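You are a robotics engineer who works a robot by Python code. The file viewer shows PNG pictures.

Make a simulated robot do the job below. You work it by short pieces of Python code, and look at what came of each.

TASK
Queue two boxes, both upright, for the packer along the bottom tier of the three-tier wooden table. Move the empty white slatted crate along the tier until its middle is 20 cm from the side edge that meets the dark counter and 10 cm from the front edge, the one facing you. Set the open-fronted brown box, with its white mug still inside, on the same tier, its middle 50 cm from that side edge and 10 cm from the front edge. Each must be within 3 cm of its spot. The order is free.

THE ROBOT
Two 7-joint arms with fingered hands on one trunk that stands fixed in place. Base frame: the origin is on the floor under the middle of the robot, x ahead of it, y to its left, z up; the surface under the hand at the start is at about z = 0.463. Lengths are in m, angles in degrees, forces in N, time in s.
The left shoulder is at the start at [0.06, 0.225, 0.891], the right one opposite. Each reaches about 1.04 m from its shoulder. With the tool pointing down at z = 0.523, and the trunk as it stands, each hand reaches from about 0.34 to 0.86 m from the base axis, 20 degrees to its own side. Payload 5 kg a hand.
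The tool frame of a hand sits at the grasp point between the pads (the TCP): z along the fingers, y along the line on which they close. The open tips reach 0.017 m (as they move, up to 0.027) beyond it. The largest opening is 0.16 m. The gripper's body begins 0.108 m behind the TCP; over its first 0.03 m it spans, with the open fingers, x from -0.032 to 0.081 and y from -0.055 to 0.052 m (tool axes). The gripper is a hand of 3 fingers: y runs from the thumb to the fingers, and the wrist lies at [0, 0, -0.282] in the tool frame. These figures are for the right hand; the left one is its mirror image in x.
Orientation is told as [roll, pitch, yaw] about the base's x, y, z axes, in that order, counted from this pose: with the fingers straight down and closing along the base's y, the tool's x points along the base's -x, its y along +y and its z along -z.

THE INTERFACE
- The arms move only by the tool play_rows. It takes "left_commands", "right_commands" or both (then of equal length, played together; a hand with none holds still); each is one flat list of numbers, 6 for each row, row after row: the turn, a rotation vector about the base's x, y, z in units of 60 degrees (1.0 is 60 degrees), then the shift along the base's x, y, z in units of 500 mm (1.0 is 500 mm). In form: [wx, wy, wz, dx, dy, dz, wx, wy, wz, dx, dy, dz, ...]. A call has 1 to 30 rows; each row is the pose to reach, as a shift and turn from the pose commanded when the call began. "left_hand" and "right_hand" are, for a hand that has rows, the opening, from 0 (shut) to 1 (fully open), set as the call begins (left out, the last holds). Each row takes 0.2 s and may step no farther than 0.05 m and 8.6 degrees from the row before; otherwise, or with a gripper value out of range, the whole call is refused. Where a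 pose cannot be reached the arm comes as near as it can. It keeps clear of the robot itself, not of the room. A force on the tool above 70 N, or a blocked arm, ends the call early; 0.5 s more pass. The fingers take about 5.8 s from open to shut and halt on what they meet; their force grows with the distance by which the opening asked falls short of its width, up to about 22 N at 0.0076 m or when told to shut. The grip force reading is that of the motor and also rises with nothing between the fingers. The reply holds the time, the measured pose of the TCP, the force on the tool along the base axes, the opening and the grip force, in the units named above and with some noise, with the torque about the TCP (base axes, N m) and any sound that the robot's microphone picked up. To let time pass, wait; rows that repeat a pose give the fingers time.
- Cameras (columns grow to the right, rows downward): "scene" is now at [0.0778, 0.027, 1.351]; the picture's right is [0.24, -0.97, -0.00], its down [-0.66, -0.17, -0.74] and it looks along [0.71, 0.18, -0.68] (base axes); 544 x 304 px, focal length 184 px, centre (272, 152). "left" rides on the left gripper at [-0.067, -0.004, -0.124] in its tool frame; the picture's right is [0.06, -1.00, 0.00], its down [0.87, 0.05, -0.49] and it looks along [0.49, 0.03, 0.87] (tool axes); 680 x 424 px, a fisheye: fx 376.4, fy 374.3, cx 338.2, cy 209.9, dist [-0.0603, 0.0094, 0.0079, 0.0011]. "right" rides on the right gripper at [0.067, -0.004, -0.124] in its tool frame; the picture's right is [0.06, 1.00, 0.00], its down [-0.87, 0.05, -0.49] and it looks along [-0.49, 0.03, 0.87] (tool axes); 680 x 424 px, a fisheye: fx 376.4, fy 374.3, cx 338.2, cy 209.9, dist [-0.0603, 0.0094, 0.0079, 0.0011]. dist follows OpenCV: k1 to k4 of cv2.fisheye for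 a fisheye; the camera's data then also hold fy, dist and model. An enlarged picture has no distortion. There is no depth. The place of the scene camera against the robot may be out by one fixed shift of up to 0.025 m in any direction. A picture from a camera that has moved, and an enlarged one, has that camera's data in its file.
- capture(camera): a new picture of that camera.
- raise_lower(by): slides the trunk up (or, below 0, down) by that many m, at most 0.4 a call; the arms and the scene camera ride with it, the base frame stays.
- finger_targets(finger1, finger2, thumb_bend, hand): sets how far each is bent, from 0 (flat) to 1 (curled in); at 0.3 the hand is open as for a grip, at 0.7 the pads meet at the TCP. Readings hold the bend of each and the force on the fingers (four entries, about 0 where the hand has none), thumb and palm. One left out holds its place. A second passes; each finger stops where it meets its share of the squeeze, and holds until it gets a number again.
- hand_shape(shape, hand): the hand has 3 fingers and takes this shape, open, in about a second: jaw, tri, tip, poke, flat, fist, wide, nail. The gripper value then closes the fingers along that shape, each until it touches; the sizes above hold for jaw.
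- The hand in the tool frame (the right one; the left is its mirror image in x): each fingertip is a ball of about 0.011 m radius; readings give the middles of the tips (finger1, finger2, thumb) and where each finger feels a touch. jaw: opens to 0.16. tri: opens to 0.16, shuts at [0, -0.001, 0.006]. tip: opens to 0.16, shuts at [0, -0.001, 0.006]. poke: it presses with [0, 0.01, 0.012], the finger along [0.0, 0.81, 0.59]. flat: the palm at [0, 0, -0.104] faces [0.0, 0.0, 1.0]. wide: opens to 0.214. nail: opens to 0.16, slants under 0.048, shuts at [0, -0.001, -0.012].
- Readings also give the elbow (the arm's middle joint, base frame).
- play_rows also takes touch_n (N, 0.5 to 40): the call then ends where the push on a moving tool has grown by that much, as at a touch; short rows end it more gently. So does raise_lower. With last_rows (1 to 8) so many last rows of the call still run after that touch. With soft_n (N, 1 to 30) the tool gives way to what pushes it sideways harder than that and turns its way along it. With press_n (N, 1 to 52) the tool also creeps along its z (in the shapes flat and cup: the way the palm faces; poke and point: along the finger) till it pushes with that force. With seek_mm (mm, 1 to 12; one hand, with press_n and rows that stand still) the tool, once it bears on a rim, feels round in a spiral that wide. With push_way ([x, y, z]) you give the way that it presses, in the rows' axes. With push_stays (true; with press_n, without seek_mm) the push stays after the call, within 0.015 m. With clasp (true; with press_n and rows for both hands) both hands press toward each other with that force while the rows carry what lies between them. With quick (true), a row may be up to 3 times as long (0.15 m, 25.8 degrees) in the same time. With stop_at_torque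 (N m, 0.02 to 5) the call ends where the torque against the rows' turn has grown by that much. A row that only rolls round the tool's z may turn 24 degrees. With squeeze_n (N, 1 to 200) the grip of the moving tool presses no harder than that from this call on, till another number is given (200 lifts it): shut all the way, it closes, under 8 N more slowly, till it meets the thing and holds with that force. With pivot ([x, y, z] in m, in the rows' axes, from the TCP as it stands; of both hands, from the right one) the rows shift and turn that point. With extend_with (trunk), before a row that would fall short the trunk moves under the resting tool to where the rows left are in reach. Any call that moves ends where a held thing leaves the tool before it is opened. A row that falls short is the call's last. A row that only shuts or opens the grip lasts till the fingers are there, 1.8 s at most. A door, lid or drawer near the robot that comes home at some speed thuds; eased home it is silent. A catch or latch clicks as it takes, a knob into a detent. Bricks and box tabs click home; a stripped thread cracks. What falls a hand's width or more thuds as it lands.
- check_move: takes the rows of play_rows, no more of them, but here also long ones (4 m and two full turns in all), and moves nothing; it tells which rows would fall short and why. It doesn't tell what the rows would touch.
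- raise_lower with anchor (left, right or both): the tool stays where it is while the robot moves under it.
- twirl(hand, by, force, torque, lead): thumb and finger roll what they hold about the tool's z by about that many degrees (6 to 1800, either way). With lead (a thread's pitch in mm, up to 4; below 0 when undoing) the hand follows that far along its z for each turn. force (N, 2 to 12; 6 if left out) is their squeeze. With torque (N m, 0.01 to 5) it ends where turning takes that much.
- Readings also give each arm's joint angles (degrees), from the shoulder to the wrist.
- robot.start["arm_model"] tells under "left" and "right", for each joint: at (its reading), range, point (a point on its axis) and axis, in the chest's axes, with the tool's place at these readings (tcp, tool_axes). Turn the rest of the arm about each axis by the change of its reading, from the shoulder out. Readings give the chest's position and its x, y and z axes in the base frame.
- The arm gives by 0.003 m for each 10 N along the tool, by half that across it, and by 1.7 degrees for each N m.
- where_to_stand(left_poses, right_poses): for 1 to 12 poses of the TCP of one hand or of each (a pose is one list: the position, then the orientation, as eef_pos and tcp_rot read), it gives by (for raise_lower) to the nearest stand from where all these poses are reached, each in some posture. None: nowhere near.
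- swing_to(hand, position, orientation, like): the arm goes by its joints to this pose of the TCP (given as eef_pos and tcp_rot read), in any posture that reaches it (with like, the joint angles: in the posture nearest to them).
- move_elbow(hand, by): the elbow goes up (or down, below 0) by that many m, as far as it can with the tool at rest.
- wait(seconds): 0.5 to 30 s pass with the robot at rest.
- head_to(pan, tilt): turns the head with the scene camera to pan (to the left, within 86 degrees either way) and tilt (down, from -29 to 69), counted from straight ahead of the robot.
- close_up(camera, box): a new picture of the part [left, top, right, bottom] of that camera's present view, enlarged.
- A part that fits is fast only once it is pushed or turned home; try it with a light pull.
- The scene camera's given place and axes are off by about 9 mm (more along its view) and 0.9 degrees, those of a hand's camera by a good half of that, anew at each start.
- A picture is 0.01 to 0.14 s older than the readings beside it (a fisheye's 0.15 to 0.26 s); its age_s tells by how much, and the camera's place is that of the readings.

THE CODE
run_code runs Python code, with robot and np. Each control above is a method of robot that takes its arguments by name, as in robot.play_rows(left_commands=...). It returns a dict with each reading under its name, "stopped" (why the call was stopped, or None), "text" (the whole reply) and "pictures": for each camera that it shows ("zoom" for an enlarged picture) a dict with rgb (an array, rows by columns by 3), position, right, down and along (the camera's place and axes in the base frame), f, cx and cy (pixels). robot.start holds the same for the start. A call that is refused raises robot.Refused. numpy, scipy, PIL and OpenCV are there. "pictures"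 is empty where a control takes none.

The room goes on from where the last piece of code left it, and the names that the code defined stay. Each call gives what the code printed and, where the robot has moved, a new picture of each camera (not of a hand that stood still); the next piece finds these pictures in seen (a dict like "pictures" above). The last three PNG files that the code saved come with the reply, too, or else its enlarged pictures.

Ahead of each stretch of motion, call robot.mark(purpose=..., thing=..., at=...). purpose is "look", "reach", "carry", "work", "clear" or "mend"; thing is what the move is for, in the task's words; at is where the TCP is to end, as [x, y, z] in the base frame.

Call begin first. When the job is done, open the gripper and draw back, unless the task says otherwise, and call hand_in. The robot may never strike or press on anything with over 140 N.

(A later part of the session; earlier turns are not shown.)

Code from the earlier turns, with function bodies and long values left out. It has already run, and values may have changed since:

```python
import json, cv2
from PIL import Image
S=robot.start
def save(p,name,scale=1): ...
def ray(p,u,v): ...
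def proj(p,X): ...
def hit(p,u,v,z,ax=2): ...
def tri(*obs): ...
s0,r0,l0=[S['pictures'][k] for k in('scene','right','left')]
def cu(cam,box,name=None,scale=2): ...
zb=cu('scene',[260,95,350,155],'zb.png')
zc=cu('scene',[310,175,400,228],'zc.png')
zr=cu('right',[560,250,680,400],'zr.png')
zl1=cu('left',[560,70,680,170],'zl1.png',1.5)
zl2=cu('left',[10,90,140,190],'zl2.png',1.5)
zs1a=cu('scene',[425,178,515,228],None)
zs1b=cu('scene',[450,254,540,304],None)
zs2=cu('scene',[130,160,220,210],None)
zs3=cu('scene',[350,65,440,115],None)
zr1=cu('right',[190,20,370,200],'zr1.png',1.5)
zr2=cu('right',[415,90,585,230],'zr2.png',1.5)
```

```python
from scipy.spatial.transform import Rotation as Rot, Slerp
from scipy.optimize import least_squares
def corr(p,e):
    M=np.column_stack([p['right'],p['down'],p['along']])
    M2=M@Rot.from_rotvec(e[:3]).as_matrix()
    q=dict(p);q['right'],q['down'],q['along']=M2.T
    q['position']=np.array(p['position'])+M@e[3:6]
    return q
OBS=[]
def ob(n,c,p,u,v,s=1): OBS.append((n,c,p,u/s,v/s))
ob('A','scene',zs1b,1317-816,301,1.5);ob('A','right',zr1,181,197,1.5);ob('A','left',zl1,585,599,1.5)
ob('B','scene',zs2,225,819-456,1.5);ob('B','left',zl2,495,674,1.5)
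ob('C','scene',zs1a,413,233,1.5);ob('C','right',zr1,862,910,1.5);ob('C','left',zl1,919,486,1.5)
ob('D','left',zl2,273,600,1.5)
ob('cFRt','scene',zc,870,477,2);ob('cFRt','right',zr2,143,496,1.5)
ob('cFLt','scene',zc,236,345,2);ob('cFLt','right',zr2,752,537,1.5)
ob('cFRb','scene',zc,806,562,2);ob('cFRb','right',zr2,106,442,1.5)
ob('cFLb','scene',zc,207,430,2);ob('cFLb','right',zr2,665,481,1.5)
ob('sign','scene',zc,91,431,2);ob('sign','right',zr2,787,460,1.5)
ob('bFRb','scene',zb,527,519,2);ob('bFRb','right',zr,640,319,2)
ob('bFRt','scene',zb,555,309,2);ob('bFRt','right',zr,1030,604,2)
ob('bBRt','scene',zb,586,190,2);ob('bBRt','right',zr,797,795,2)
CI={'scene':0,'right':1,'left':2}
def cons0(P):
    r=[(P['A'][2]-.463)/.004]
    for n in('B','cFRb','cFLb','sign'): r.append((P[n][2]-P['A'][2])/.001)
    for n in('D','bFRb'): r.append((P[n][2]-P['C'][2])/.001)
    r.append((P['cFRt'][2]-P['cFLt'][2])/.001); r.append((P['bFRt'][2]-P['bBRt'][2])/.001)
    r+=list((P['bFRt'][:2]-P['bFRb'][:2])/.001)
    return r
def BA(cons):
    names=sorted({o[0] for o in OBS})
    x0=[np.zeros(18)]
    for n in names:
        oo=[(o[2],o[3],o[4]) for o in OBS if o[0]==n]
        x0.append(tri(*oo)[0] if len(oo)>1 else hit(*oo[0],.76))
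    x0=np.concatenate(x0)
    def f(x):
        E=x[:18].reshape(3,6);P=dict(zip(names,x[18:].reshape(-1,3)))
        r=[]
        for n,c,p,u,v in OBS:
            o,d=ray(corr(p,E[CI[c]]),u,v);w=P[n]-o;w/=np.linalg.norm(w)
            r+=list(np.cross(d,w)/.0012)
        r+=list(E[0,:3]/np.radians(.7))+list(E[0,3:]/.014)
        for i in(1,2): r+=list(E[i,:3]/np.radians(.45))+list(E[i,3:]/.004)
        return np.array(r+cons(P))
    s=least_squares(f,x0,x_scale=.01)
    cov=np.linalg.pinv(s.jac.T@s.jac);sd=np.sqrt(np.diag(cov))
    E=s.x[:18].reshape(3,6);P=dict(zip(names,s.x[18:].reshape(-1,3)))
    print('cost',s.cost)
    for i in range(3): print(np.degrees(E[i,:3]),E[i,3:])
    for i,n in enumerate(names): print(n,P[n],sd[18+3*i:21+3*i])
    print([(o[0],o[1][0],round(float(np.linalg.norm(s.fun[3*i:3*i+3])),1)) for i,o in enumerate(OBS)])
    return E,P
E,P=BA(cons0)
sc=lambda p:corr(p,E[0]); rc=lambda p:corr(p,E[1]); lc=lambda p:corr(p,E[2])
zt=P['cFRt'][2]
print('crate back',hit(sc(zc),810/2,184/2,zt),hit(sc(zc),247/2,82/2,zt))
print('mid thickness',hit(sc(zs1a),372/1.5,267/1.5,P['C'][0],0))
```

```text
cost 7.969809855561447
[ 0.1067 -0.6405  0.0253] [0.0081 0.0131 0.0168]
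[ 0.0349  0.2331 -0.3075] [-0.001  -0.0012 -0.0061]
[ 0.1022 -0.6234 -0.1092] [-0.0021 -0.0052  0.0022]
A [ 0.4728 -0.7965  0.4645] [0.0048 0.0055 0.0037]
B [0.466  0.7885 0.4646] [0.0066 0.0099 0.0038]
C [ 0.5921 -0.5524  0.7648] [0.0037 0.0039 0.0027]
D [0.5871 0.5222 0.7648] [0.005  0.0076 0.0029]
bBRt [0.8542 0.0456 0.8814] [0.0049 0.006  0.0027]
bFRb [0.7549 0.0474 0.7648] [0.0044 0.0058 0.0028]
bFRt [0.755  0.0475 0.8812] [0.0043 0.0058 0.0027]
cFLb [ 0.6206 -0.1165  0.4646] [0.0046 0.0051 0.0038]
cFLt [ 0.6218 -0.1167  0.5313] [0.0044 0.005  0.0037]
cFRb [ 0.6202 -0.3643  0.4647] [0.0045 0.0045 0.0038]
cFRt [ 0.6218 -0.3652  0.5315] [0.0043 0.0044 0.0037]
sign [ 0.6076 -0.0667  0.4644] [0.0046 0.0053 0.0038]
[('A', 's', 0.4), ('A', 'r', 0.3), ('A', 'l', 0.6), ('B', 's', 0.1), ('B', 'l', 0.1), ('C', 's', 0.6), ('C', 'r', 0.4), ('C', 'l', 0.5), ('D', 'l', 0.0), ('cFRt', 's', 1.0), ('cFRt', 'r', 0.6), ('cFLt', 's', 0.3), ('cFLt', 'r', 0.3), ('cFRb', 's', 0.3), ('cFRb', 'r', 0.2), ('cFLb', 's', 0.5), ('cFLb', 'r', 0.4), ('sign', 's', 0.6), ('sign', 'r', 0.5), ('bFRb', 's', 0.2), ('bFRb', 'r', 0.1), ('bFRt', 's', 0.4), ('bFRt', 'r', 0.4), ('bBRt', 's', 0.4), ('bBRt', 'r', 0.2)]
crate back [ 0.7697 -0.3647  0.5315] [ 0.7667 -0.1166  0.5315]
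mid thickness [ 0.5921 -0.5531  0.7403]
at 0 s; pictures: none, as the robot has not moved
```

```python
zm=P['C'][2]
print('box FL bottom',hit(rc(zr),988/2,346/2,zm),'box BL top',hit(rc(zr),1180/2,820/2,P['bBRt'][2]))
for z in (1.0,1.03,1.065,1.09):
    a=hit(sc(zs3),(1520-816)/1.5,(680-456)/1.5,z); print('top tier',a,'thick',z-hit(sc(zs3),(1488-816)/1.5,(732-456)/1.5,a[0],0)[2])
for uv in [(870,477),(855,499),(829,532),(815,551)]: print('rail',hit(sc(zc),uv[0]/2,uv[1]/2,.6215,0))
print('rail thick',hit(rc(zr2),400/1.5,508/1.5,.5315),hit(rc(zr2),400/1.5,524/1.5,.5315))
print('owl foot',hit(sc(zb),628/2,440/2,.775),'wing',hit(sc(zb),640/2,290/2,.82,0))
R0=Rot.from_matrix(np.diag([-1.,1,-1]))
def rpy(r,p,y): return Rot.from_euler('xyz',[r,p,y],degrees=True)   # turn from the home pose
def eul(R): return R.as_euler('xyz',degrees=True)
AM=S['arm_model']
def fk(h,q,chest=np.array([0,0,.891])):
    m=AM[h];R=np.eye(3);t=np.zeros(3);pts=[]
    for i in range(7):
        a=np.array(m['axis'][i]);a/=np.linalg.norm(a);p=np.array(m['point'][i])
        pts.append(R@p+t+chest)
        Ri=Rot.from_rotvec(a*np.radians(q[i]-m['at'][i])).as_matrix()
        t=t+R@(p-Ri@p);R=R@Ri
    return R@np.array(m['tcp'])+t+chest,Rot.from_matrix(R),np.array(pts)
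def ik(h,q0,p,R,chest=np.array([0,0,.891])):
    rg=np.array(AM[h]['range'])
    def f(q):
        a,b,_=fk(h,q,chest)
        return np.r_[(a-p)*1000,(b*R.inv()).as_rotvec()*300,(q-q0)*.02]
    s=least_squares(f,np.clip(q0,rg[:,0]+.1,rg[:,1]-.1),bounds=(rg[:,0],rg[:,1]))
    return s.x,np.linalg.norm(s.fun[:6])
CMD={h:(np.array(S[h+'_eef_pos']),rpy(*S[h+'_tcp_rot'])) for h in('left','right')}
LAST=S
def ease(n,a=.25):
    t=np.linspace(0,1,2001);v=np.minimum(1,np.minimum(t,1-t)/a);v=np.sin(v*np.pi/2)
    s=np.cumsum(v);s/=s[-1];return np.interp(np.arange(1,n+1)/n,t,s)
from math import comb
def bez(ctrl,s):
    ctrl=np.array(ctrl,float);k=len(ctrl)-1;t=np.linspace(0,1,600)
    B=np.array([comb(k,i)*t**i*(1-t)**(k-i) for i in range(k+1)]).T@ctrl
    L=np.r_[0,np.cumsum(np.linalg.norm(np.diff(B,axis=0),axis=1))]+t*1e-9;L/=L[-1]
    return np.column_stack([np.interp(s,L,B[:,i]) for i in range(3)])
def path(h,ctrl,R1=None,n=20,rs=(0,1),start=None):
    p0,Ra=start or CMD[h];R1=Ra if R1 is None else R1
    s=ease(n);ps=bez([p0]+list(ctrl),s);rv=(R1*Ra.inv()).as_rotvec()
    return [(p,Rot.from_rotvec(rv*np.clip((u-rs[0])/(rs[1]-rs[0]),0,1))*Ra) for p,u in zip(ps,s)]
def rows(h,poses):
    p0,Ra=CMD[h];o=[]
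    for p,R in poses: o+=list(np.degrees((R*Ra.inv()).as_rotvec())/60)+list((np.array(p)-p0)/.5)
    return [float(x) for x in o]
def show(r,h):
    print('stopped',r['stopped'],'clock',r['clock'],'chest',r['chest position'])
    for k in('eef_pos','tcp_rot','ft_force','torque','width','grasp_force','finger forces','fingertips','joint angles','elbow'): print(' ',k,r.get(h+'_'+k))
    for l in r['text'].split('\n'):
        if not l.startswith(('left_','right_','clock','chest','trunk','head')) or 'touch' in l: print(' >',l)
def play(h,poses,grip=None,**kw):
    global LAST
    a={h+'_commands':rows(h,poses)}
    if grip is not None:a[h+'_hand']=grip
    r=robot.play_rows(**a,**kw);LAST=r
    CMD[h]=(np.array(poses[-1][0]),poses[-1][1]) if not r['stopped'] else (np.array(r[h+'_eef_pos']),rpy(*r[h+'_tcp_rot']))
    show(r,h);return r
def sim(h,poses,q=None,every=4,chest=np.array([0,0,.891])):
    q=np.array(LAST[h+'_joint angles']) if q is None else q
    for i,(p,R) in enumerate(poses):
        q,e=ik(h,q,p,R,chest)
        if i%every==0 or i==len(poses)-1 or e>1:
            pts=fk(h,q,chest)[2];print(i,np.round(p,3),np.round(q),'el',np.round(pts[3],2),'wr',np.round(pts[5],2),round(e,1))
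    return q
Rc=Rot.from_euler('y',-30,degrees=True)*rpy(0,0,-90)
print((Rc*R0).as_matrix().T,eul(Rc))
zc_=(Rc*R0).apply([0,0,1])
G=np.array([.6255,-.241,.5225]);pre=G-.065*zc_
pa=path('right',[[.45,-.40,.88],[.44,-.241,.70],pre],Rc,n=24,rs=(0,.85))
pb=path('right',[G],n=6,start=pa[-1]);pc=path('right',[[.52,-.33,.5225],[.502,-.597,.5225]],n=20,start=pb[-1])
sim('right',pa+pb+pc)
print(robot.check_move(right_commands=rows('right',pa+pb[-1:]+pc[3::4]))['text'])
```

```text
box FL bottom [0.7592 0.1863 0.7648] box BL top [0.8595 0.1847 0.8814]
top tier [ 0.9623 -0.4184  1.    ] thick 0.025325317298199534
top tier [ 0.8824 -0.3785  1.03  ] thick 0.023023137716552844
top tier [ 0.7892 -0.332   1.065 ] thick 0.020337261537965112
top tier [ 0.7226 -0.2988  1.09  ] thick 0.018418778553259685
rail [ 0.6215 -0.3642  0.5342]
rail [ 0.6215 -0.365   0.5167]
rail [ 0.6215 -0.3652  0.4889]
rail [ 0.6215 -0.3656  0.4726]
rail thick [ 0.6193 -0.262   0.5315] [ 0.6259 -0.26    0.5315]
owl foot [0.8124 0.0074 0.775 ] wing [0.82   0.014  0.8544]
[[-0.     1.    -0.   ]
 [ 0.866  0.     0.5  ]
 [ 0.5    0.    -0.866]] [ 30.   0. -90.]
0 [ 0.491 -0.561  1.012] [  25.   13.    4.   65.  -58.  115. -152.] el [ 0.18 -0.41  1.23] wr [ 0.49 -0.56  1.29] 0.0
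4 [ 0.477 -0.5    0.959] [  26.    5.    5.   87.  -43.   94. -124.] el [ 0.12 -0.39  1.25] wr [ 0.46 -0.52  1.24] 0.0
8 [ 0.466 -0.414  0.875] [ 25.  -2.   6. 113. -28.  64. -87.] el [ 0.08 -0.37  1.27] wr [ 0.41 -0.44  1.15] 0.0
12 [ 0.471 -0.335  0.784] [ 23.  -0.  10. 133. -26.  31. -42.] el [ 0.09 -0.37  1.27] wr [ 0.38 -0.36  1.05] 0.0
16 [ 0.503 -0.272  0.686] [  20.   16.   14.  142. -121.   20.   85.] el [ 0.2  -0.39  1.23] wr [ 0.37 -0.28  0.94] 0.0
20 [ 0.568 -0.243  0.601] [  23.   38.   21.  134. -144.   40.  105.] el [ 0.32 -0.41  1.14] wr [ 0.43 -0.24  0.84] 0.0
24 [ 0.596 -0.241  0.573] [  22.   43.   19.  128. -145.   40.  104.] el [ 0.34 -0.41  1.11] wr [ 0.46 -0.24  0.82] 0.0
28 [ 0.622 -0.241  0.528] [  23.   51.   18.  122. -148.   40.  104.] el [ 0.37 -0.41  1.06] wr [ 0.48 -0.24  0.77] 0.0
32 [ 0.603 -0.263  0.522] [  27.   50.   18.  124. -153.   41.  106.] el [ 0.36 -0.43  1.06] wr [ 0.46 -0.26  0.77] 0.0
36 [ 0.555 -0.34   0.523] [  39.   45.   19.  130. -164.   37.  108.] el [ 0.31 -0.49  1.07] wr [ 0.41 -0.34  0.77] 0.0
40 [ 0.526 -0.43   0.522] [  57.   42.   25.  128. -164.   29.  100.] el [ 0.23 -0.54  1.07] wr [ 0.39 -0.43  0.77] 0.0
44 [ 0.509 -0.522  0.522] [  67.   40.   25.  120. -164.   14.   99.] el [ 0.19 -0.56  1.07] wr [ 0.37 -0.52  0.77] 0.0
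48 [ 0.502 -0.593  0.522] [  71.   40.   24.  111. -163.    2.  100.] el [ 0.17 -0.57  1.07] wr [ 0.36 -0.59  0.77] 0.0
49 [ 0.502 -0.597  0.522] [  71.   40.   24.  111. -163.    2.  100.] el [ 0.17 -0.57  1.07] wr [ 0.36 -0.6   0.77] 0.0
every row is in reach
right fingertips at the last pose, as now bent (base frame): [[0.583, -0.582, 0.563], [0.583, -0.612, 0.563], [0.424, -0.597, 0.474]]
at 0 s; pictures: scene
```

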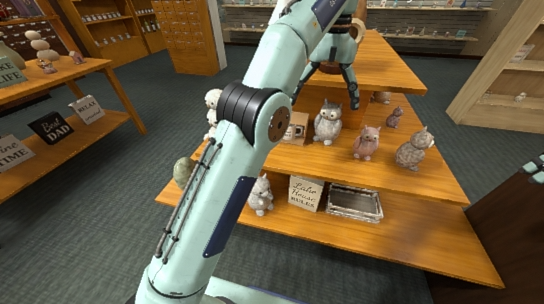

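```python
for tilt,lean in((28,-12),(28,12),(45,0),(55,0)):
    Rc=Rot.from_euler('y',-tilt,degrees=True)*Rot.from_euler('x',lean,degrees=True)*rpy(0,0,-90)
    zc_=(Rc*R0).apply([0,0,1]);print('---',tilt,lean,zc_)
    pre=G-.065*zc_
    pa=path('right',[[.47,-.40,.88],[.45,-.241,.70],pre],Rc,n=24,rs=(0,.85))
    pb=path('right',[G],n=6,start=pa[-1]);pc=path('right',[[.52,-.33,.5225],[.502,-.597,.5225]],n=20,start=pb[-1])
    sim('right',pa+pb+pc,every=5)
for tilt in(40,55):
    Rb=rpy(0,-tilt,-2);zb_=(Rb*R0).apply([0,0,1]);GB=np.array([.805,.116,.845]);print('--- box',tilt)
    pa=path('left',[[.62,.116,1.02],GB-.13*zb_],Rb,n=15)
    pb=path('left',[GB],n=5,start=pa[-1]);pc=path('left',[[.45,.116,.9],[.42,-.1,.85],[.45,-.297,.6],[.572,-.297,.545]],n=30,start=pb[-1])
    sim('left',pa+pb+pc,every=5)
```

```text
1] 0.0
30 [ 0.623 -0.243  0.523] [  10.   53.   12.  119. -138.   51.  100.] el [ 0.4  -0.35  1.07] wr [ 0.49 -0.18  0.77] 0.0
35 [ 0.566 -0.319  0.522] [  20.   48.   10.  129. -151.   51.  106.] el [ 0.37 -0.41  1.08] wr [ 0.44 -0.26  0.77] 0.0
40 [ 0.526 -0.43   0.522] [  35.   41.    8.  131. -164.   43.  107.] el [ 0.3  -0.47  1.09] wr [ 0.4  -0.37  0.77] 0.0
45 [ 0.506 -0.545  0.522] [  56.   39.   16.  123. -164.   30.   98.] el [ 0.23 -0.54  1.08] wr [ 0.38 -0.49  0.77] 0.0
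49 [ 0.502 -0.597  0.522] [  60.   39.   16.  117. -164.   22.   98.] el [ 0.21 -0.55  1.08] wr [ 0.37 -0.54  0.77] 0.0
--- 28 12 [ 0.4592  0.2079 -0.8637]
0 [ 0.491 -0.561  1.012] [  25.   13.    4.   65.  -58.  116. -152.] el [ 0.18 -0.41  1.23] wr [ 0.49 -0.56  1.29] 0.0
5 [ 0.481 -0.479  0.94 ] [  26.    5.    5.   89.  -39.   92. -118.] el [ 0.13 -0.39  1.25] wr [ 0.46 -0.51  1.22] 0.0
10 [ 0.477 -0.376  0.832] [ 24.   2.   5. 116. -19.  57. -79.] el [ 0.11 -0.38  1.26] wr [ 0.42 -0.43  1.1 ] 0.0
15 [ 0.5   -0.291  0.713] [ 20.  12.   4. 134.  -3.  14. -43.] el [ 0.17 -0.39  1.24] wr [ 0.4  -0.36  0.97] 0.0
20 [ 0.571 -0.254  0.601] [ 19.  34.   5. 130.  11. -13. -28.] el [ 0.3  -0.41  1.16] wr [ 0.44 -0.31  0.84] 0.0
25 [ 0.605 -0.251  0.562] [ 19.  41.   5. 123.  11. -14. -28.] el [ 0.34 -0.4   1.12] wr [ 0.48 -0.31  0.81] 0.0
30 [ 0.623 -0.243  0.523] [ 19.  48.   5. 118.  11. -16. -27.] el [ 0.37 -0.4   1.08] wr [ 0.49 -0.3   0.77] 0.0
35 [ 0.566 -0.319  0.522] [ 35.  43.  10. 124.   1. -16. -29.] el [ 0.31 -0.47  1.08] wr [ 0.44 -0.38  0.77] 0.0
40 [ 0.526 -0.43   0.522] [ 58.  41.  21. 120. -14.  -4. -36.] el [ 0.23 -0.54  1.07] wr [ 0.4  -0.49  0.77] 0.0
45 [ 0.506 -0.545  0.522] [ 76.  44.  33. 108. -22.  14. -49.] el [ 0.15 -0.59  1.04] wr [ 0.38 -0.6   0.77] 0.0
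49 [ 0.502 -0.597  0.522] [ 81.  47.  37. 100. -24.  23. -56.] el [ 0.13 -0.6   1.02] wr [ 0.37 -0.66  0.77] 0.0
--- 45 0 [ 0.7071  0.     -0.7071]
0 [ 0.491 -0.561  1.012] [  26.   13.    4.   65.  -57.  115. -152.] el [ 0.18 -0.41  1.23] wr [ 0.49 -0.56  1.29] 0.0
5 [ 0.481 -0.478  0.939] [  27.    2.    4.   94.  -33.   84. -117.] el [ 0.11 -0.38  1.26] wr [ 0.44 -0.51  1.22] 0.0
10 [ 0.476 -0.374  0.831] [ 27.  -5.   5. 127.  -9.  38. -80.] el [ 0.07 -0.36  1.27] wr [ 0.36 -0.42  1.08] 0.0
15 [ 0.495 -0.287  0.71 ] [ 25.  11.  11. 147.  16. -20. -45.] el [ 0.17 -0.4   1.24] wr [ 0.33 -0.32  0.94] 10.7
16 [ 0.504 -0.273  0.685] [ 18.  18.   6. 147.  18. -30. -35.] el [ 0.21 -0.4   1.22] wr [ 0.34 -0.3   0.9 ] 18.9
17 [ 0.515 -0.262  0.66 ] [ 11.  26.   0. 147.  20. -43. -22.] el [ 0.27 -0.38  1.2 ] wr [ 0.35 -0.28  0.87] 20.8
18 [ 0.528 -0.252  0.635] [  6.  34.  -4. 147.  23. -55. -10.] el [ 0.31 -0.36  1.17] wr [ 0.35 -0.25  0.84] 14.2
20 [ 0.557 -0.243  0.593] [  7.  43.  -3. 143.  25. -63.  -7.] el [ 0.36 -0.35  1.13] wr [ 0.36 -0.24  0.79] 0.0
25 [ 0.593 -0.241  0.555] [  8.  49.  -3. 135.  23. -62.  -7.] el [ 0.39 -0.35  1.09] wr [ 0.39 -0.24  0.75] 0.0
30 [ 0.623 -0.243  0.523] [  9.  54.  -3. 128.  22. -59.  -7.] el [ 0.41 -0.35  1.06] wr [ 0.42 -0.24  0.72] 0.0
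35 [ 0.566 -0.319  0.522] [ 20.  50.  -6. 135.   9. -63.  -5.] el [ 0.37 -0.41  1.06] wr [ 0.37 -0.32  0.72] 0.0
40 [ 0.526 -0.43   0.522] [ 33.  45. -12. 133. -14. -57.  -0.] el [ 0.32 -0.48  1.07] wr [ 0.33 -0.43  0.72] 0.0
45 [ 0.506 -0.545  0.522] [ 44.  42. -14. 121. -40. -49.  12.] el [ 0.27 -0.52  1.07] wr [ 0.31 -0.55  0.72] 0.0
49 [ 0.502 -0.597  0.522] [ 48.  42. -14. 115. -51. -47.  20.] el [ 0.25 -0.53  1.07] wr [ 0.3  -0.6   0.72] 0.0
--- 55 0 [ 0.8192 -0.     -0.5736]
0 [ 0.491 -0.561  1.012] [  26.   13.    4.   65.  -57.  115. -152.] el [ 0.18 -0.41  1.23] wr [ 0.49 -0.56  1.29] 0.0
5 [ 0.481 -0.477  0.938] [  28.    1.    4.   95.  -30.   81. -119.] el [ 0.1  -0.38  1.26] wr [ 0.43 -0.52  1.21] 0.0
10 [ 0.476 -0.373  0.829] [ 27.  -6.   2. 130.   6.  32. -95.] el [ 0.06 -0.36  1.27] wr [ 0.34 -0.43  1.07] 0.0
13 [ 0.482 -0.318  0.757] [ -59.    9.  -87.  147.  105.   23. -172.] el [ 0.13 -0.33  1.28] wr [ 0.3  -0.36  0.97] 1.3
14 [ 0.487 -0.301  0.732] [ -47.   25.  -79.  147.  105.   42. -172.] el [ 0.21 -0.25  1.27] wr [ 0.32 -0.35  0.94] 20.6
15 [ 0.493 -0.286  0.707] [ -42.   38.  -76.  147.  109.   58. -172.] el [ 0.27 -0.19  1.23] wr [ 0.33 -0.34  0.91] 35.7
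16 [ 0.501 -0.273  0.681] [ -40.   50.  -71.  147.  116.   70. -172.] el [ 0.33 -0.15  1.18] wr [ 0.34 -0.32  0.87] 45.0
17 [ 0.512 -0.261  0.655] [ -40.   64.  -67.  147.  125.   83. -169.] el [ 0.36 -0.09  1.12] wr [ 0.34 -0.29  0.83] 46.3
18 [ 0.524 -0.252  0.629] [ -43.   77.  -63.  147.  136.   92. -163.] el [ 0.37 -0.02  1.04] wr [ 0.33 -0.26  0.78] 35.9
19 [ 0.538 -0.246  0.606] [ -44.   83.  -61.  147.  141.   95. -162.] el [0.37 0.01 1.01] wr [ 0.32 -0.25  0.76] 15.2
20 [ 0.551 -0.243  0.586] [ -44.   85.  -58.  146.  144.   96. -162.] el [0.37 0.01 0.99] wr [ 0.32 -0.24  0.75] 0.0
25 [ 0.588 -0.241  0.549] [ -41.   88.  -56.  138.  149.   90. -160.] el [0.38 0.   0.97] wr [ 0.36 -0.24  0.71] 0.0
30 [ 0.623 -0.243  0.523] [ -38.   89.  -55.  130.  151.   84. -159.] el [ 0.4  -0.01  0.95] wr [ 0.39 -0.24  0.68] 0.0
35 [ 0.566 -0.319  0.522] [ -30.   95.  -62.  136.  137.  107. -165.] el [ 0.42 -0.05  0.9 ] wr [ 0.33 -0.32  0.68] 0.0
40 [ 0.526 -0.43   0.522] [ -14.  104.  -75.  133.  118.  131. -172.] el [ 0.44 -0.13  0.81] wr [ 0.3  -0.43  0.68] 0.0
45 [ 0.506 -0.545  0.522] [   3.  113.  -92.  122.  109.  148. -172.] el [ 0.43 -0.23  0.72] wr [ 0.28 -0.55  0.68] 0.0
49 [ 0.502 -0.597  0.522] [  11.  111.  -96.  115.  107.  149. -172.] el [ 0.42 -0.28  0.72] wr [ 0.27 -0.6   0.68] 0.0
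--- box 40
0 [0.618 0.01  1.066] [-38.  48. -21.  30. -60. 144.  55.] el [0.32 0.13 1.18] wr [0.61 0.01 1.35] 0.0
5 [0.634 0.074 1.028] [-39.  28. -16.  70. -44.  92.  87.] el [0.24 0.22 1.25] wr [0.56 0.08 1.3 ] 0.0
10 [0.686 0.114 0.973] [-37.  22. -17.  91. -43.  55. 106.] el [0.21 0.25 1.26] wr [0.54 0.12 1.21] 0.0
15 [0.733 0.119 0.931] [-36.  25. -21.  96. -46.  35. 119.] el [0.23 0.24 1.25] wr [0.55 0.13 1.15] 0.0
20 [0.802 0.116 0.846] [-28.  38. -19.  89. -43.  26. 120.] el [0.31 0.21 1.21] wr [0.62 0.12 1.06] 0.0
25 [0.698 0.107 0.859] [-45.  28. -32. 109. -50.  21. 136.] el [0.23 0.21 1.26] wr [0.52 0.11 1.07] 0.0
30 [0.55  0.045 0.855] [-79.  23. -51. 129. -67.  22. 166.] el [0.12 0.19 1.29] wr [0.37 0.05 1.07] 0.0
35 [ 0.472 -0.079  0.791] [-98.  45. -54. 130. -42.  13. 172.] el [0.05 0.03 1.25] wr [ 0.29 -0.07  1.01] 0.0
40 [ 0.472 -0.203  0.685] [-94.  67. -44. 114. -25.  13. 172.] el [ 0.06 -0.09  1.15] wr [ 0.29 -0.2   0.9 ] 0.0
45 [ 0.531 -0.287  0.574] [-84.  85. -39.  90. -22.  17. 171.] el [ 0.12 -0.15  1.03] wr [ 0.35 -0.28  0.79] 0.0
49 [ 0.572 -0.297  0.545] [-78.  90. -38.  81. -23.  19. 170.] el [ 0.16 -0.15  1.  ] wr [ 0.39 -0.29  0.76] 0.0
--- box 55
0 [0.618 0.011 1.066] [-39.  48. -21.  31. -60. 142.  56.] el [0.32 0.13 1.18] wr [0.61 0.01 1.35] 0.0
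5 [0.631 0.075 1.024] [-41.  23. -16.  79. -45.  81.  96.] el [0.21 0.23 1.26] wr [0.53 0.08 1.29] 0.0
10 [0.671 0.114 0.957] [-44.  16. -23. 108. -59.  35. 134.] el [0.18 0.27 1.28] wr [0.48 0.12 1.16] 0.0
15 [0.713 0.119 0.91 ] [-72.  42. -72. 116. -59. -12. 171.] el [0.18 0.09 1.25] wr [0.48 0.13 1.07] 0.0
20 [0.802 0.116 0.846] [-56.  53. -63. 103. -51. -17. 172.] el [0.27 0.06 1.19] wr [0.57 0.12 1.01] 0.0
25 [0.698 0.107 0.859] [-74.  52. -75. 121. -41. -23. 167.] el [0.19 0.03 1.22] wr [0.47 0.12 1.02] 0.0
30 [0.55  0.045 0.855] [-101.   56.  -83.  140.  -32.  -20.  168.] el [ 0.03 -0.02  1.21] wr [0.32 0.05 1.02] 0.0
35 [ 0.472 -0.079  0.791] [-113.   67.  -67.  137.  -17.   -7.  172.] el [-0.06 -0.07  1.15] wr [ 0.24 -0.07  0.95] 0.0
40 [ 0.472 -0.203  0.685] [-110.   84.  -55.  118.   -4.    2.  172.] el [-0.05 -0.13  1.04] wr [ 0.24 -0.19  0.85] 0.0
45 [ 0.531 -0.287  0.574] [-101.  102.  -53.   92.    1.   10.  172.] el [ 0.02 -0.17  0.93] wr [ 0.3  -0.28  0.74] 0.0
49 [ 0.572 -0.297  0.545] [-95. 106. -54.  84.   1.  12. 172.] el [ 0.06 -0.18  0.9 ] wr [ 0.34 -0.29  0.71] 0.0
at 0 s; pictures: none, as the robot has not moved
```

```python
def midclear(poses):
    out=[]
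    for p,R in poses:
        z=(R*R0).apply([0,0,1]);d=9
        for t in np.linspace(-.3,.02,33):
            X=p+z*t;dx=max(.592-X[0],0);dz=max(.74-X[2],X[2]-.765,0);d=min(d,np.hypot(dx,dz))
        out.append(round(float(d),3))
    return out
Rc=Rot.from_euler('y',-30,degrees=True)*rpy(0,0,-90);zc_=(Rc*R0).apply([0,0,1])
pre=G-.075*zc_
pa=path('right',[[.48,-.42,.90],[.46,-.241,.76],pre],Rc,n=24,rs=(0,.9))
print(midclear(pa),midclear([(G,Rc)]))
assert min(midclear(pa))>.08
robot.mark(purpose='reach',thing='white slatted crate',at=[float(x) for x in G])
r=play('right',pa,grip=.32)
```

```text
[0.248, 0.242, 0.232, 0.22, 0.206, 0.191, 0.176, 0.161, 0.146, 0.132, 0.119, 0.106, 0.096, 0.089, 0.083, 0.079, 0.08, 0.082, 0.083, 0.084, 0.083, 0.081, 0.08, 0.08] [0.08]
Traceback (most recent call last):
  File "code8", line 14, in <module>
    assert min(midclear(pa))>.08
           ^^^^^^^^^^^^^^^^^^^^^
AssertionError
at 0 s; pictures: none, as the robot has not moved
```

```python
pa=path('right',[[.47,-.42,.90],[.45,-.241,.73],pre],Rc,n=24,rs=(0,.9))
print(midclear(pa))
assert min(midclear(pa))>.078
robot.mark(purpose='reach',thing='white slatted crate',at=[float(x) for x in G])
r=play('right',pa,grip=.32)
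```

```text
[0.248, 0.242, 0.233, 0.221, 0.207, 0.192, 0.177, 0.162, 0.148, 0.135, 0.123, 0.112, 0.104, 0.098, 0.092, 0.09, 0.09, 0.091, 0.091, 0.09, 0.087, 0.083, 0.081, 0.08]
stopped None clock 6.1 chest [0.0004, -0.0002, 0.892]
  eef_pos [0.5866, -0.2411, 0.5882]
  tcp_rot [29.8, 0.1, -90.0]
  ft_force [-0.6, 0.1, 0.4]
  torque [0.01, 0.03, 0.01]
  width 0.052
  grasp_force 0.1
  finger forces [0.0, 0.0, 0.1, 0.0, 0.1, 0.0]
  fingertips [[0.0146, 0.0362, 0.0056], [-0.0152, 0.0363, 0.0061], [0.0, -0.0377, 0.0051]]
  joint angles [14.7, 39.2, 11.0, 130.0, -145.8, 34.4, 112.5]
  elbow [0.3357, -0.3843, 1.1409]
 > right joints allow a turn about the tool's z of: [140.0, -310.0]
at 6 s; pictures: scene, right
```

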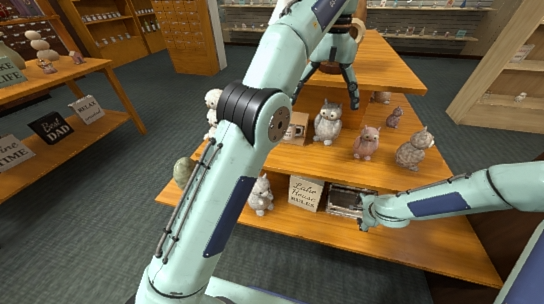

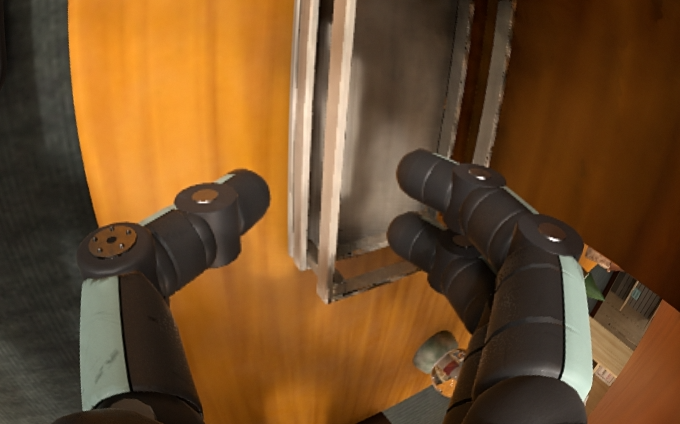

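```python
r1=robot.capture(camera='right')['pictures']['right']
def draw(p,pc,segs,name,scale=2):
    im=np.array(Image.fromarray(p['rgb']).resize((int(p['rgb'].shape[1]*scale),int(p['rgb'].shape[0]*scale)),Image.LANCZOS))
    for a,b in segs:
        for t in np.linspace(0,1,40):
            X=np.array(a)*(1-t)+np.array(b)*t
            if (X-pc['position'])@pc['along']<.01: continue
            u=proj(pc,X)*scale
            if abs(u).max()<5000: cv2.circle(im,(int(u[0]),int(u[1])),1,(0,255,255),-1)
    Image.fromarray(im).save(name)
def boxsegs(c,sz,z0,yaw=0):
    R=Rot.from_euler('z',yaw,degrees=True);k=[np.array([c[0],c[1],z0])+R.apply([a*sz[0]/2,b*sz[1]/2,0]) for a,b in((-1,-1),(-1,1),(1,1),(1,-1))];u=np.array([0,0,sz[2]])
    return [(k[i],k[(i+1)%4]) for i in range(4)]+[(k[i]+u,k[(i+1)%4]+u) for i in range(4)]+[(a,a+u) for a in k]
tab=lambda:[(P['A'],(P['A']+P['B'])/2),(P['A'],P['A']+[.5,0.002,0])]
draw(r1,rc(r1),boxsegs((.695,-.241),(.148,.2485,.067),.4645)+tab(),'r1.png')
zr3=cu('right',[260,200,420,330],'zr3.png',1.5)
```

```text
at 6 s; pictures: r1.png, zr3.png
```

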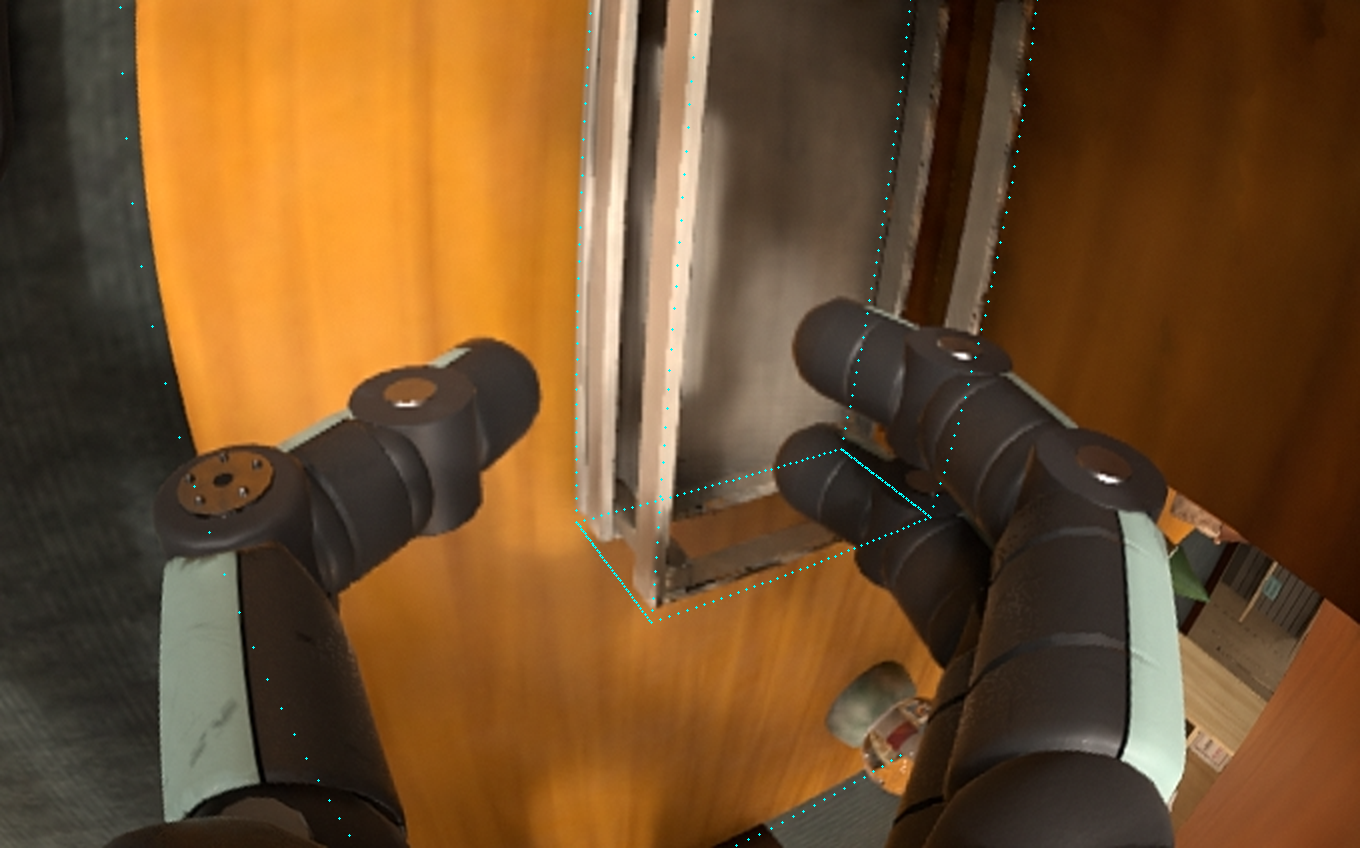

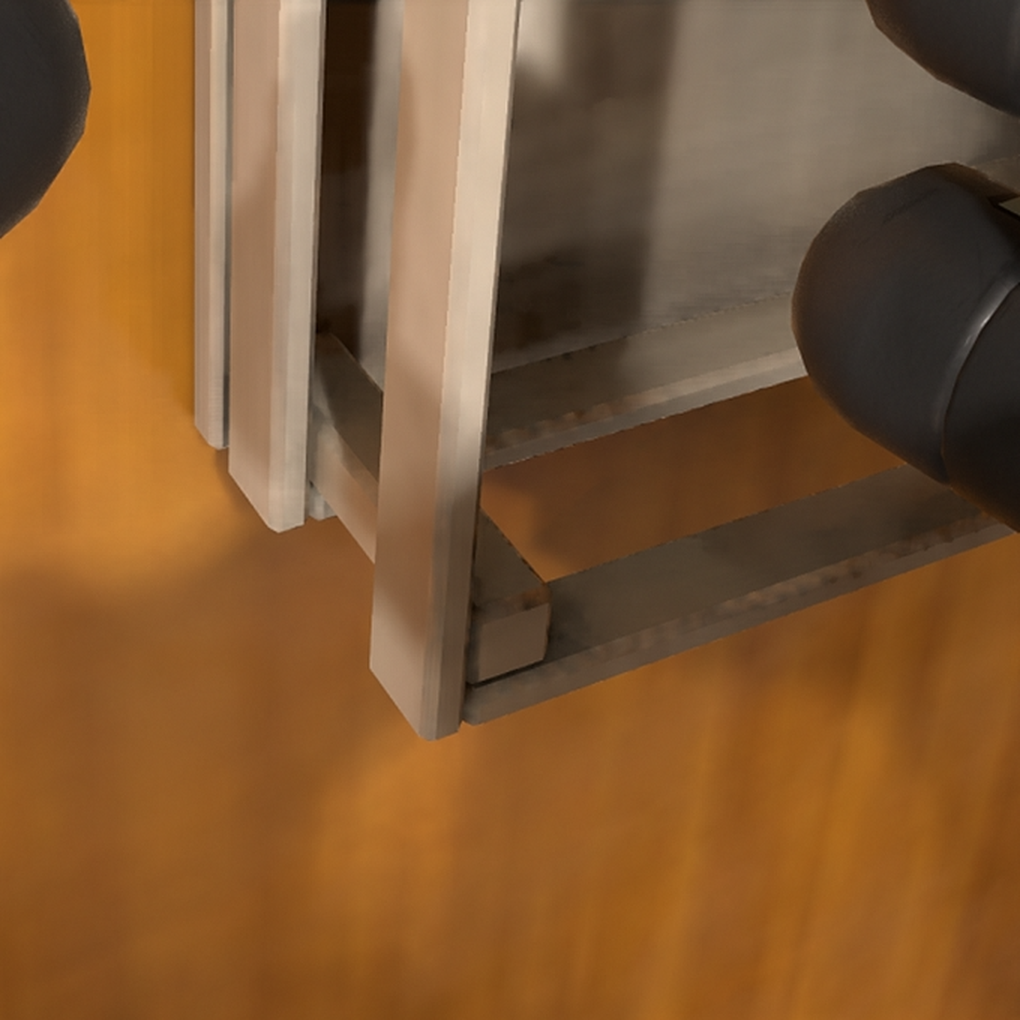

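```python
ob('cFRt','right',zr3,424,741,1.5);ob('cFRb','right',zr3,195,428,1.5)
LINES=[]  # (name a, name b, cam, pic, u, v)
for u,v in((137,30),(143,160),(162,310),(192,440)): LINES.append(('A','B','right',r1,u/2,v/2))
for u,v in((0,50),(500,88),(1015,128)): LINES.append(('A','B','right',zr2,u/1.5,v/1.5))
LINES.append(('cFRt','cFLt','right',r1,697/2,10/2));LINES.append(('cFRb','cFLb','right',r1,591/2,10/2))
def BA(cons,verbose=True):
    names=sorted({o[0] for o in OBS})
    x0=[np.zeros(18)]
    for n in names:
        oo=[(o[2],o[3],o[4]) for o in OBS if o[0]==n]
        x0.append(P[n] if n in P else (tri(*oo)[0] if len(oo)>1 else hit(*oo[0],.6)))
    x0=np.concatenate(x0)
    def f(x):
        E=x[:18].reshape(3,6);Q=dict(zip(names,x[18:].reshape(-1,3)))
        r=[]
        for n,c,p,u,v in OBS:
            o,d=ray(corr(p,E[CI[c]]),u,v);w=Q[n]-o;L=np.linalg.norm(w)
            r+=list(np.cross(d,w)/np.hypot(.0015*L,.001))
        for a,b,c,p,u,v in LINES:
            o,d=ray(corr(p,E[CI[c]]),u,v);nn=np.cross(d,Q[b]-Q[a]);r.append((Q[a]-o)@nn/np.linalg.norm(nn)/.002)
        r+=list(E[0,:3]/np.radians(.7))+list(E[0,3:]/.014)
        for i in(1,2): r+=list(E[i,:3]/np.radians(.45))+list(E[i,3:]/.004)
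        return np.array(r+cons(Q))
    s=least_squares(f,x0,x_scale=.01)
    cov=np.linalg.pinv(s.jac.T@s.jac);sd=np.sqrt(np.diag(cov))
    E=s.x[:18].reshape(3,6);Q=dict(zip(names,s.x[18:].reshape(-1,3)))
    print('cost',s.cost)
    for i in range(3): print(np.degrees(E[i,:3]),E[i,3:])
    for i,n in enumerate(names): print(n,Q[n],sd[18+3*i:21+3*i])
    print([(o[0],o[1][0],round(float(np.linalg.norm(s.fun[3*i:3*i+3])),1)) for i,o in enumerate(OBS) if np.linalg.norm(s.fun[3*i:3*i+3])>1.2])
    return E,Q
E,P=BA(cons0)
```

```text
cost 8.395114190036471
[-0.017  -0.5404  0.0249] [0.0043 0.0102 0.0174]
[ 0.0118  0.0722 -0.4367] [ 0.0001  0.0006 -0.0076]
[ 0.3191 -0.6532 -0.11  ] [-0.0027 -0.005   0.0014]
A [ 0.4746 -0.7998  0.4611] [0.0028 0.0033 0.0032]
B [0.4684 0.7935 0.461 ] [0.0059 0.0079 0.0033]
C [ 0.594  -0.5523  0.7642] [0.0018 0.0021 0.0028]
D [0.5888 0.5242 0.7642] [0.0045 0.0069 0.003 ]
bBRt [0.8563 0.0482 0.8808] [0.004  0.0037 0.0029]
bFRb [0.7567 0.0498 0.7641] [0.0032 0.0034 0.0029]
bFRt [0.7568 0.05   0.8807] [0.0032 0.0034 0.0028]
cFLb [ 0.6228 -0.1149  0.4611] [0.0025 0.0026 0.0033]
cFLt [ 0.6238 -0.115   0.5287] [0.0024 0.0026 0.0034]
cFRb [ 0.6227 -0.364   0.4611] [0.0017 0.0018 0.0033]
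cFRt [ 0.6238 -0.3648  0.5288] [0.0017 0.0018 0.0033]
sign [ 0.6097 -0.065   0.461 ] [0.0027 0.0028 0.0033]
[]
at 6 s; pictures: none, as the robot has not moved
```

```python
G=np.array([.6252,-.241,.522])
r=play('right',path('right',[G],n=6))
if not r['stopped']:
    r=play('right',[CMD['right']],grip=0,squeeze_n=14)
```

```text
stopped None clock 7.7 chest [0.0004, -0.0002, 0.8921]
  eef_pos [0.6227, -0.2402, 0.5212]
  tcp_rot [29.8, 0.1, -89.9]
  ft_force [0.2, 0.6, -0.9]
  torque [0.02, 0.02, 0.01]
  width 0.052
  grasp_force 0.0
  finger forces [0.0, 0.1, 0.0, 0.0, 0.1, 0.0]
  fingertips [[0.0146, 0.0362, 0.0056], [-0.0152, 0.0363, 0.0061], [0.0, -0.0377, 0.0051]]
  joint angles [16.5, 50.1, 10.3, 120.9, -151.1, 36.0, 113.4]
  elbow [0.3834, -0.386, 1.0765]
 > right joints allow a turn about the tool's z of: [130.0, -310.0]
stopped None clock 11.2 chest [0.0003, -0.0002, 0.8921]
  eef_pos [0.6224, -0.2402, 0.5212]
  tcp_rot [29.8, 0.2, -90.0]
  ft_force [0.7, 0.1, 0.8]
  torque [0.0, 0.01, -0.02]
  width 0.0126
  grasp_force 13.6
  finger forces [0.6, 0.1, 0.1, 0.0, 1.0, 0.0]
  fingertips [[0.0154, 0.0073, 0.0058], [-0.0148, 0.0051, 0.0049], [-0.0001, -0.0254, 0.004]]
  joint angles [16.6, 50.1, 10.4, 121.0, -151.3, 36.1, 113.5]
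  elbow [0.3834, -0.386, 1.0765]
 > right_touch: [[0.0151, -0.0023, 0.0017], -, [0.0003, -0.0193, -0.0047]]
 > right joints allow a turn about the tool's z of: [130.0, -310.0]
at 11 s; pictures: scene, right
```

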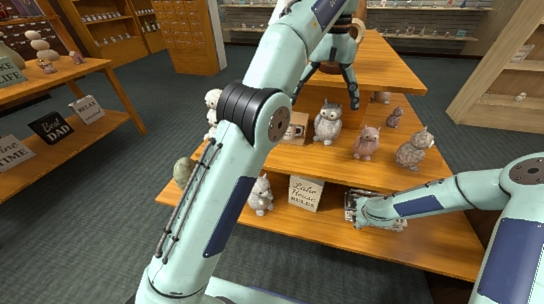

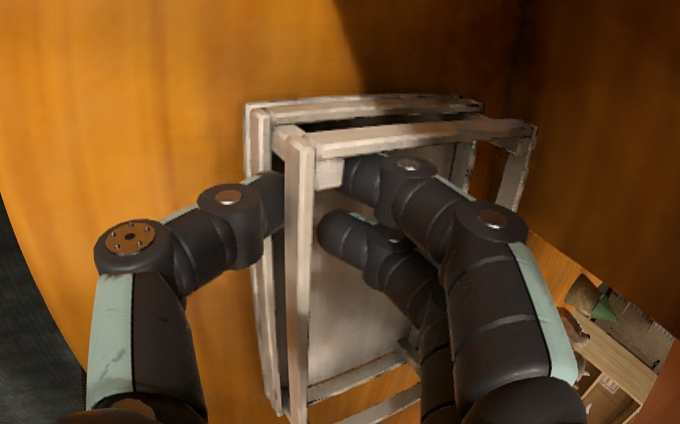

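```python
c=robot.capture(camera='right');r2=c['pictures']['right'];print(c['text'])
save(r2,'r2.png',2)
zs4=cu('scene',[325,180,425,240],'zs4.png')
zr4=cu('right',[220,80,460,300],'zr4.png',1.5)
```

```text
taken
at 11 s; pictures: r2.png, zs4.png, zr4.png
```

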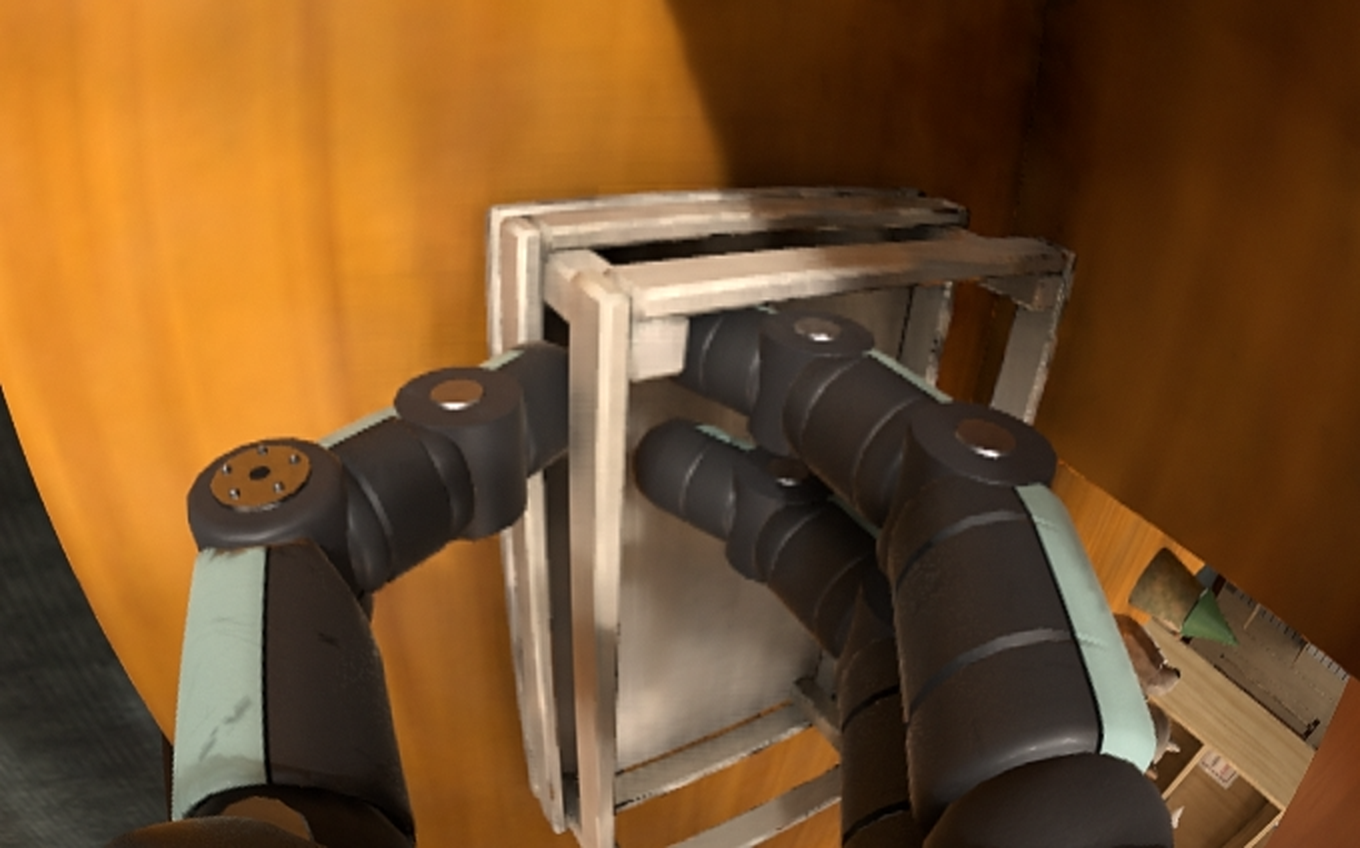

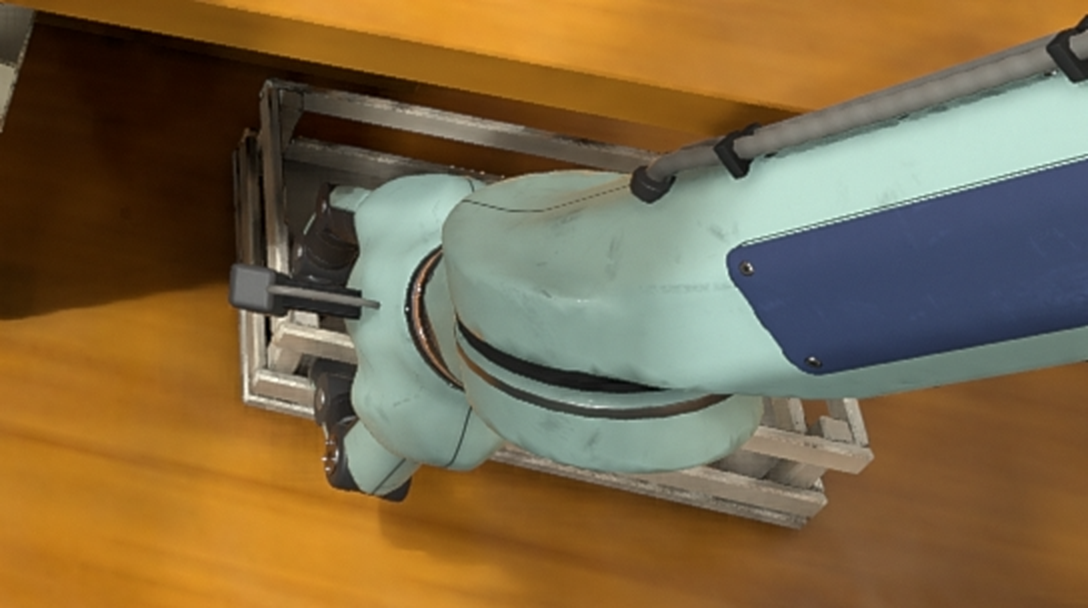

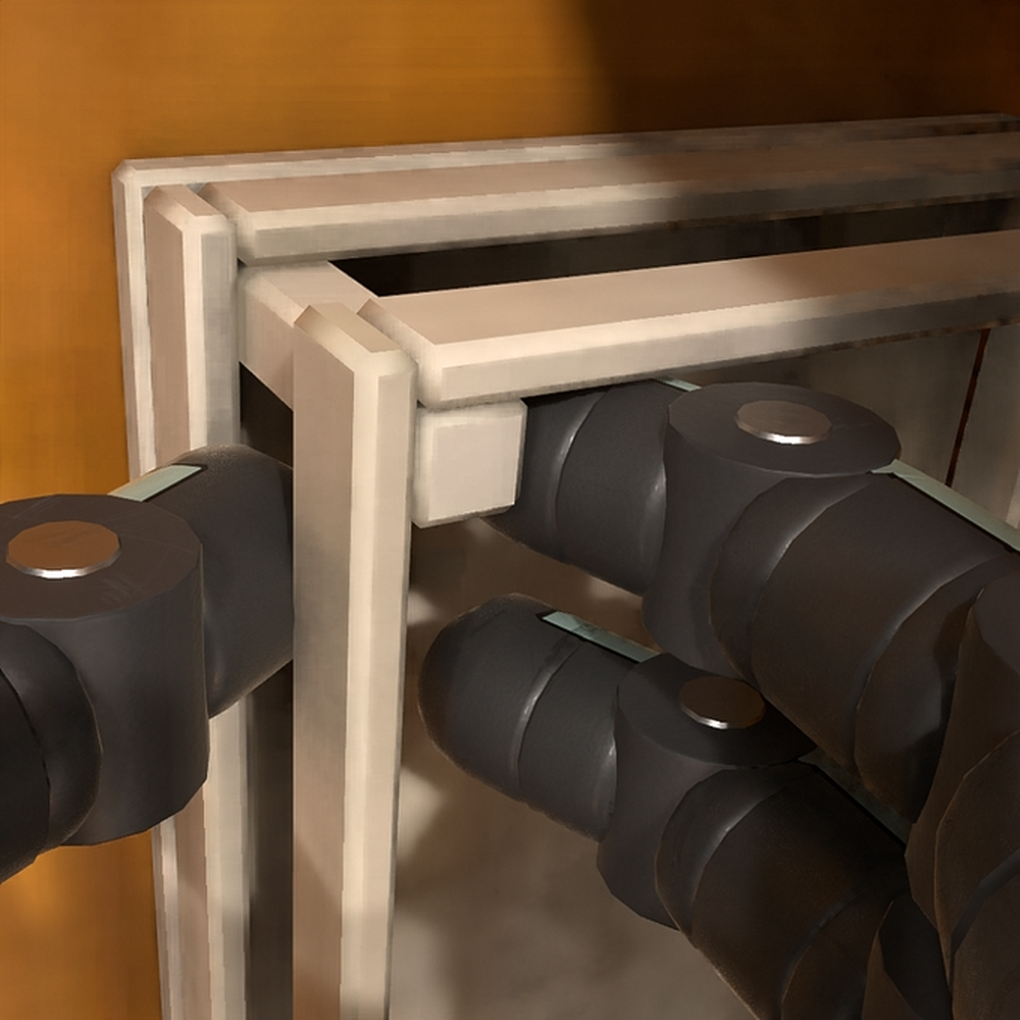

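```python
r=robot.wait(seconds=.5);LAST=r;show(r,'right')
print('FLt',tri((sc(zs4),275/2,331/2),(rc(zr4),368/1.5,362/1.5)))
print('FLb',tri((sc(zs4),244/2,404/2),(rc(zr4),115/1.5,163/1.5)))
print('BLt',tri((sc(zs4),267/2,79/2),(rc(r2),1076/2,254/2)))
print('FRb',tri((sc(zs4),801/2,529/2),(rc(r2),528/2,783/2)))
print('FRt',hit(sc(zs4),873/2,454/2,.529))
print('old back',hit(sc(zc),810/2,184/2,.5288),hit(sc(zc),247/2,82/2,.5288))
```

```text
stopped None clock 11.7 chest [0.0003, -0.0002, 0.8921]
  eef_pos [0.6227, -0.2404, 0.5213]
  tcp_rot [29.9, 0.2, -90.0]
  ft_force [0.3, 0.4, -0.9]
  torque [0.02, -0.04, -0.05]
  width 0.0069
  grasp_force 13.8
  finger forces [2.8, 0.0, 0.0, 0.0, 3.3, 0.1]
  fingertips [[0.0154, 0.0, 0.0029], [-0.0151, -0.0019, 0.0017], [0.0003, -0.0163, 0.0016]]
  joint angles [16.6, 50.1, 10.5, 121.0, -151.4, 36.2, 113.6]
  elbow [0.3798, -0.3864, 1.076]
 > right_touch: [[0.0148, -0.0061, -0.0019], -, [-0.0011, -0.0164, -0.0145]]
FLt (array([ 0.594 , -0.2043,  0.5493]), [0.0013, 0.0013])
FLb (array([ 0.6019, -0.211 ,  0.4677]), [0.0004, 0.0004])
BLt (array([ 0.7579, -0.2137,  0.5256]), [0.001, 0.001])
FRb (array([ 0.6051, -0.4618,  0.4573]), [0.0027, 0.0027])
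FRt [ 0.6095 -0.4623  0.529 ]
old back [ 0.7725 -0.3645  0.5288] [ 0.7694 -0.1151  0.5288]
at 12 s; pictures: scene, right
```

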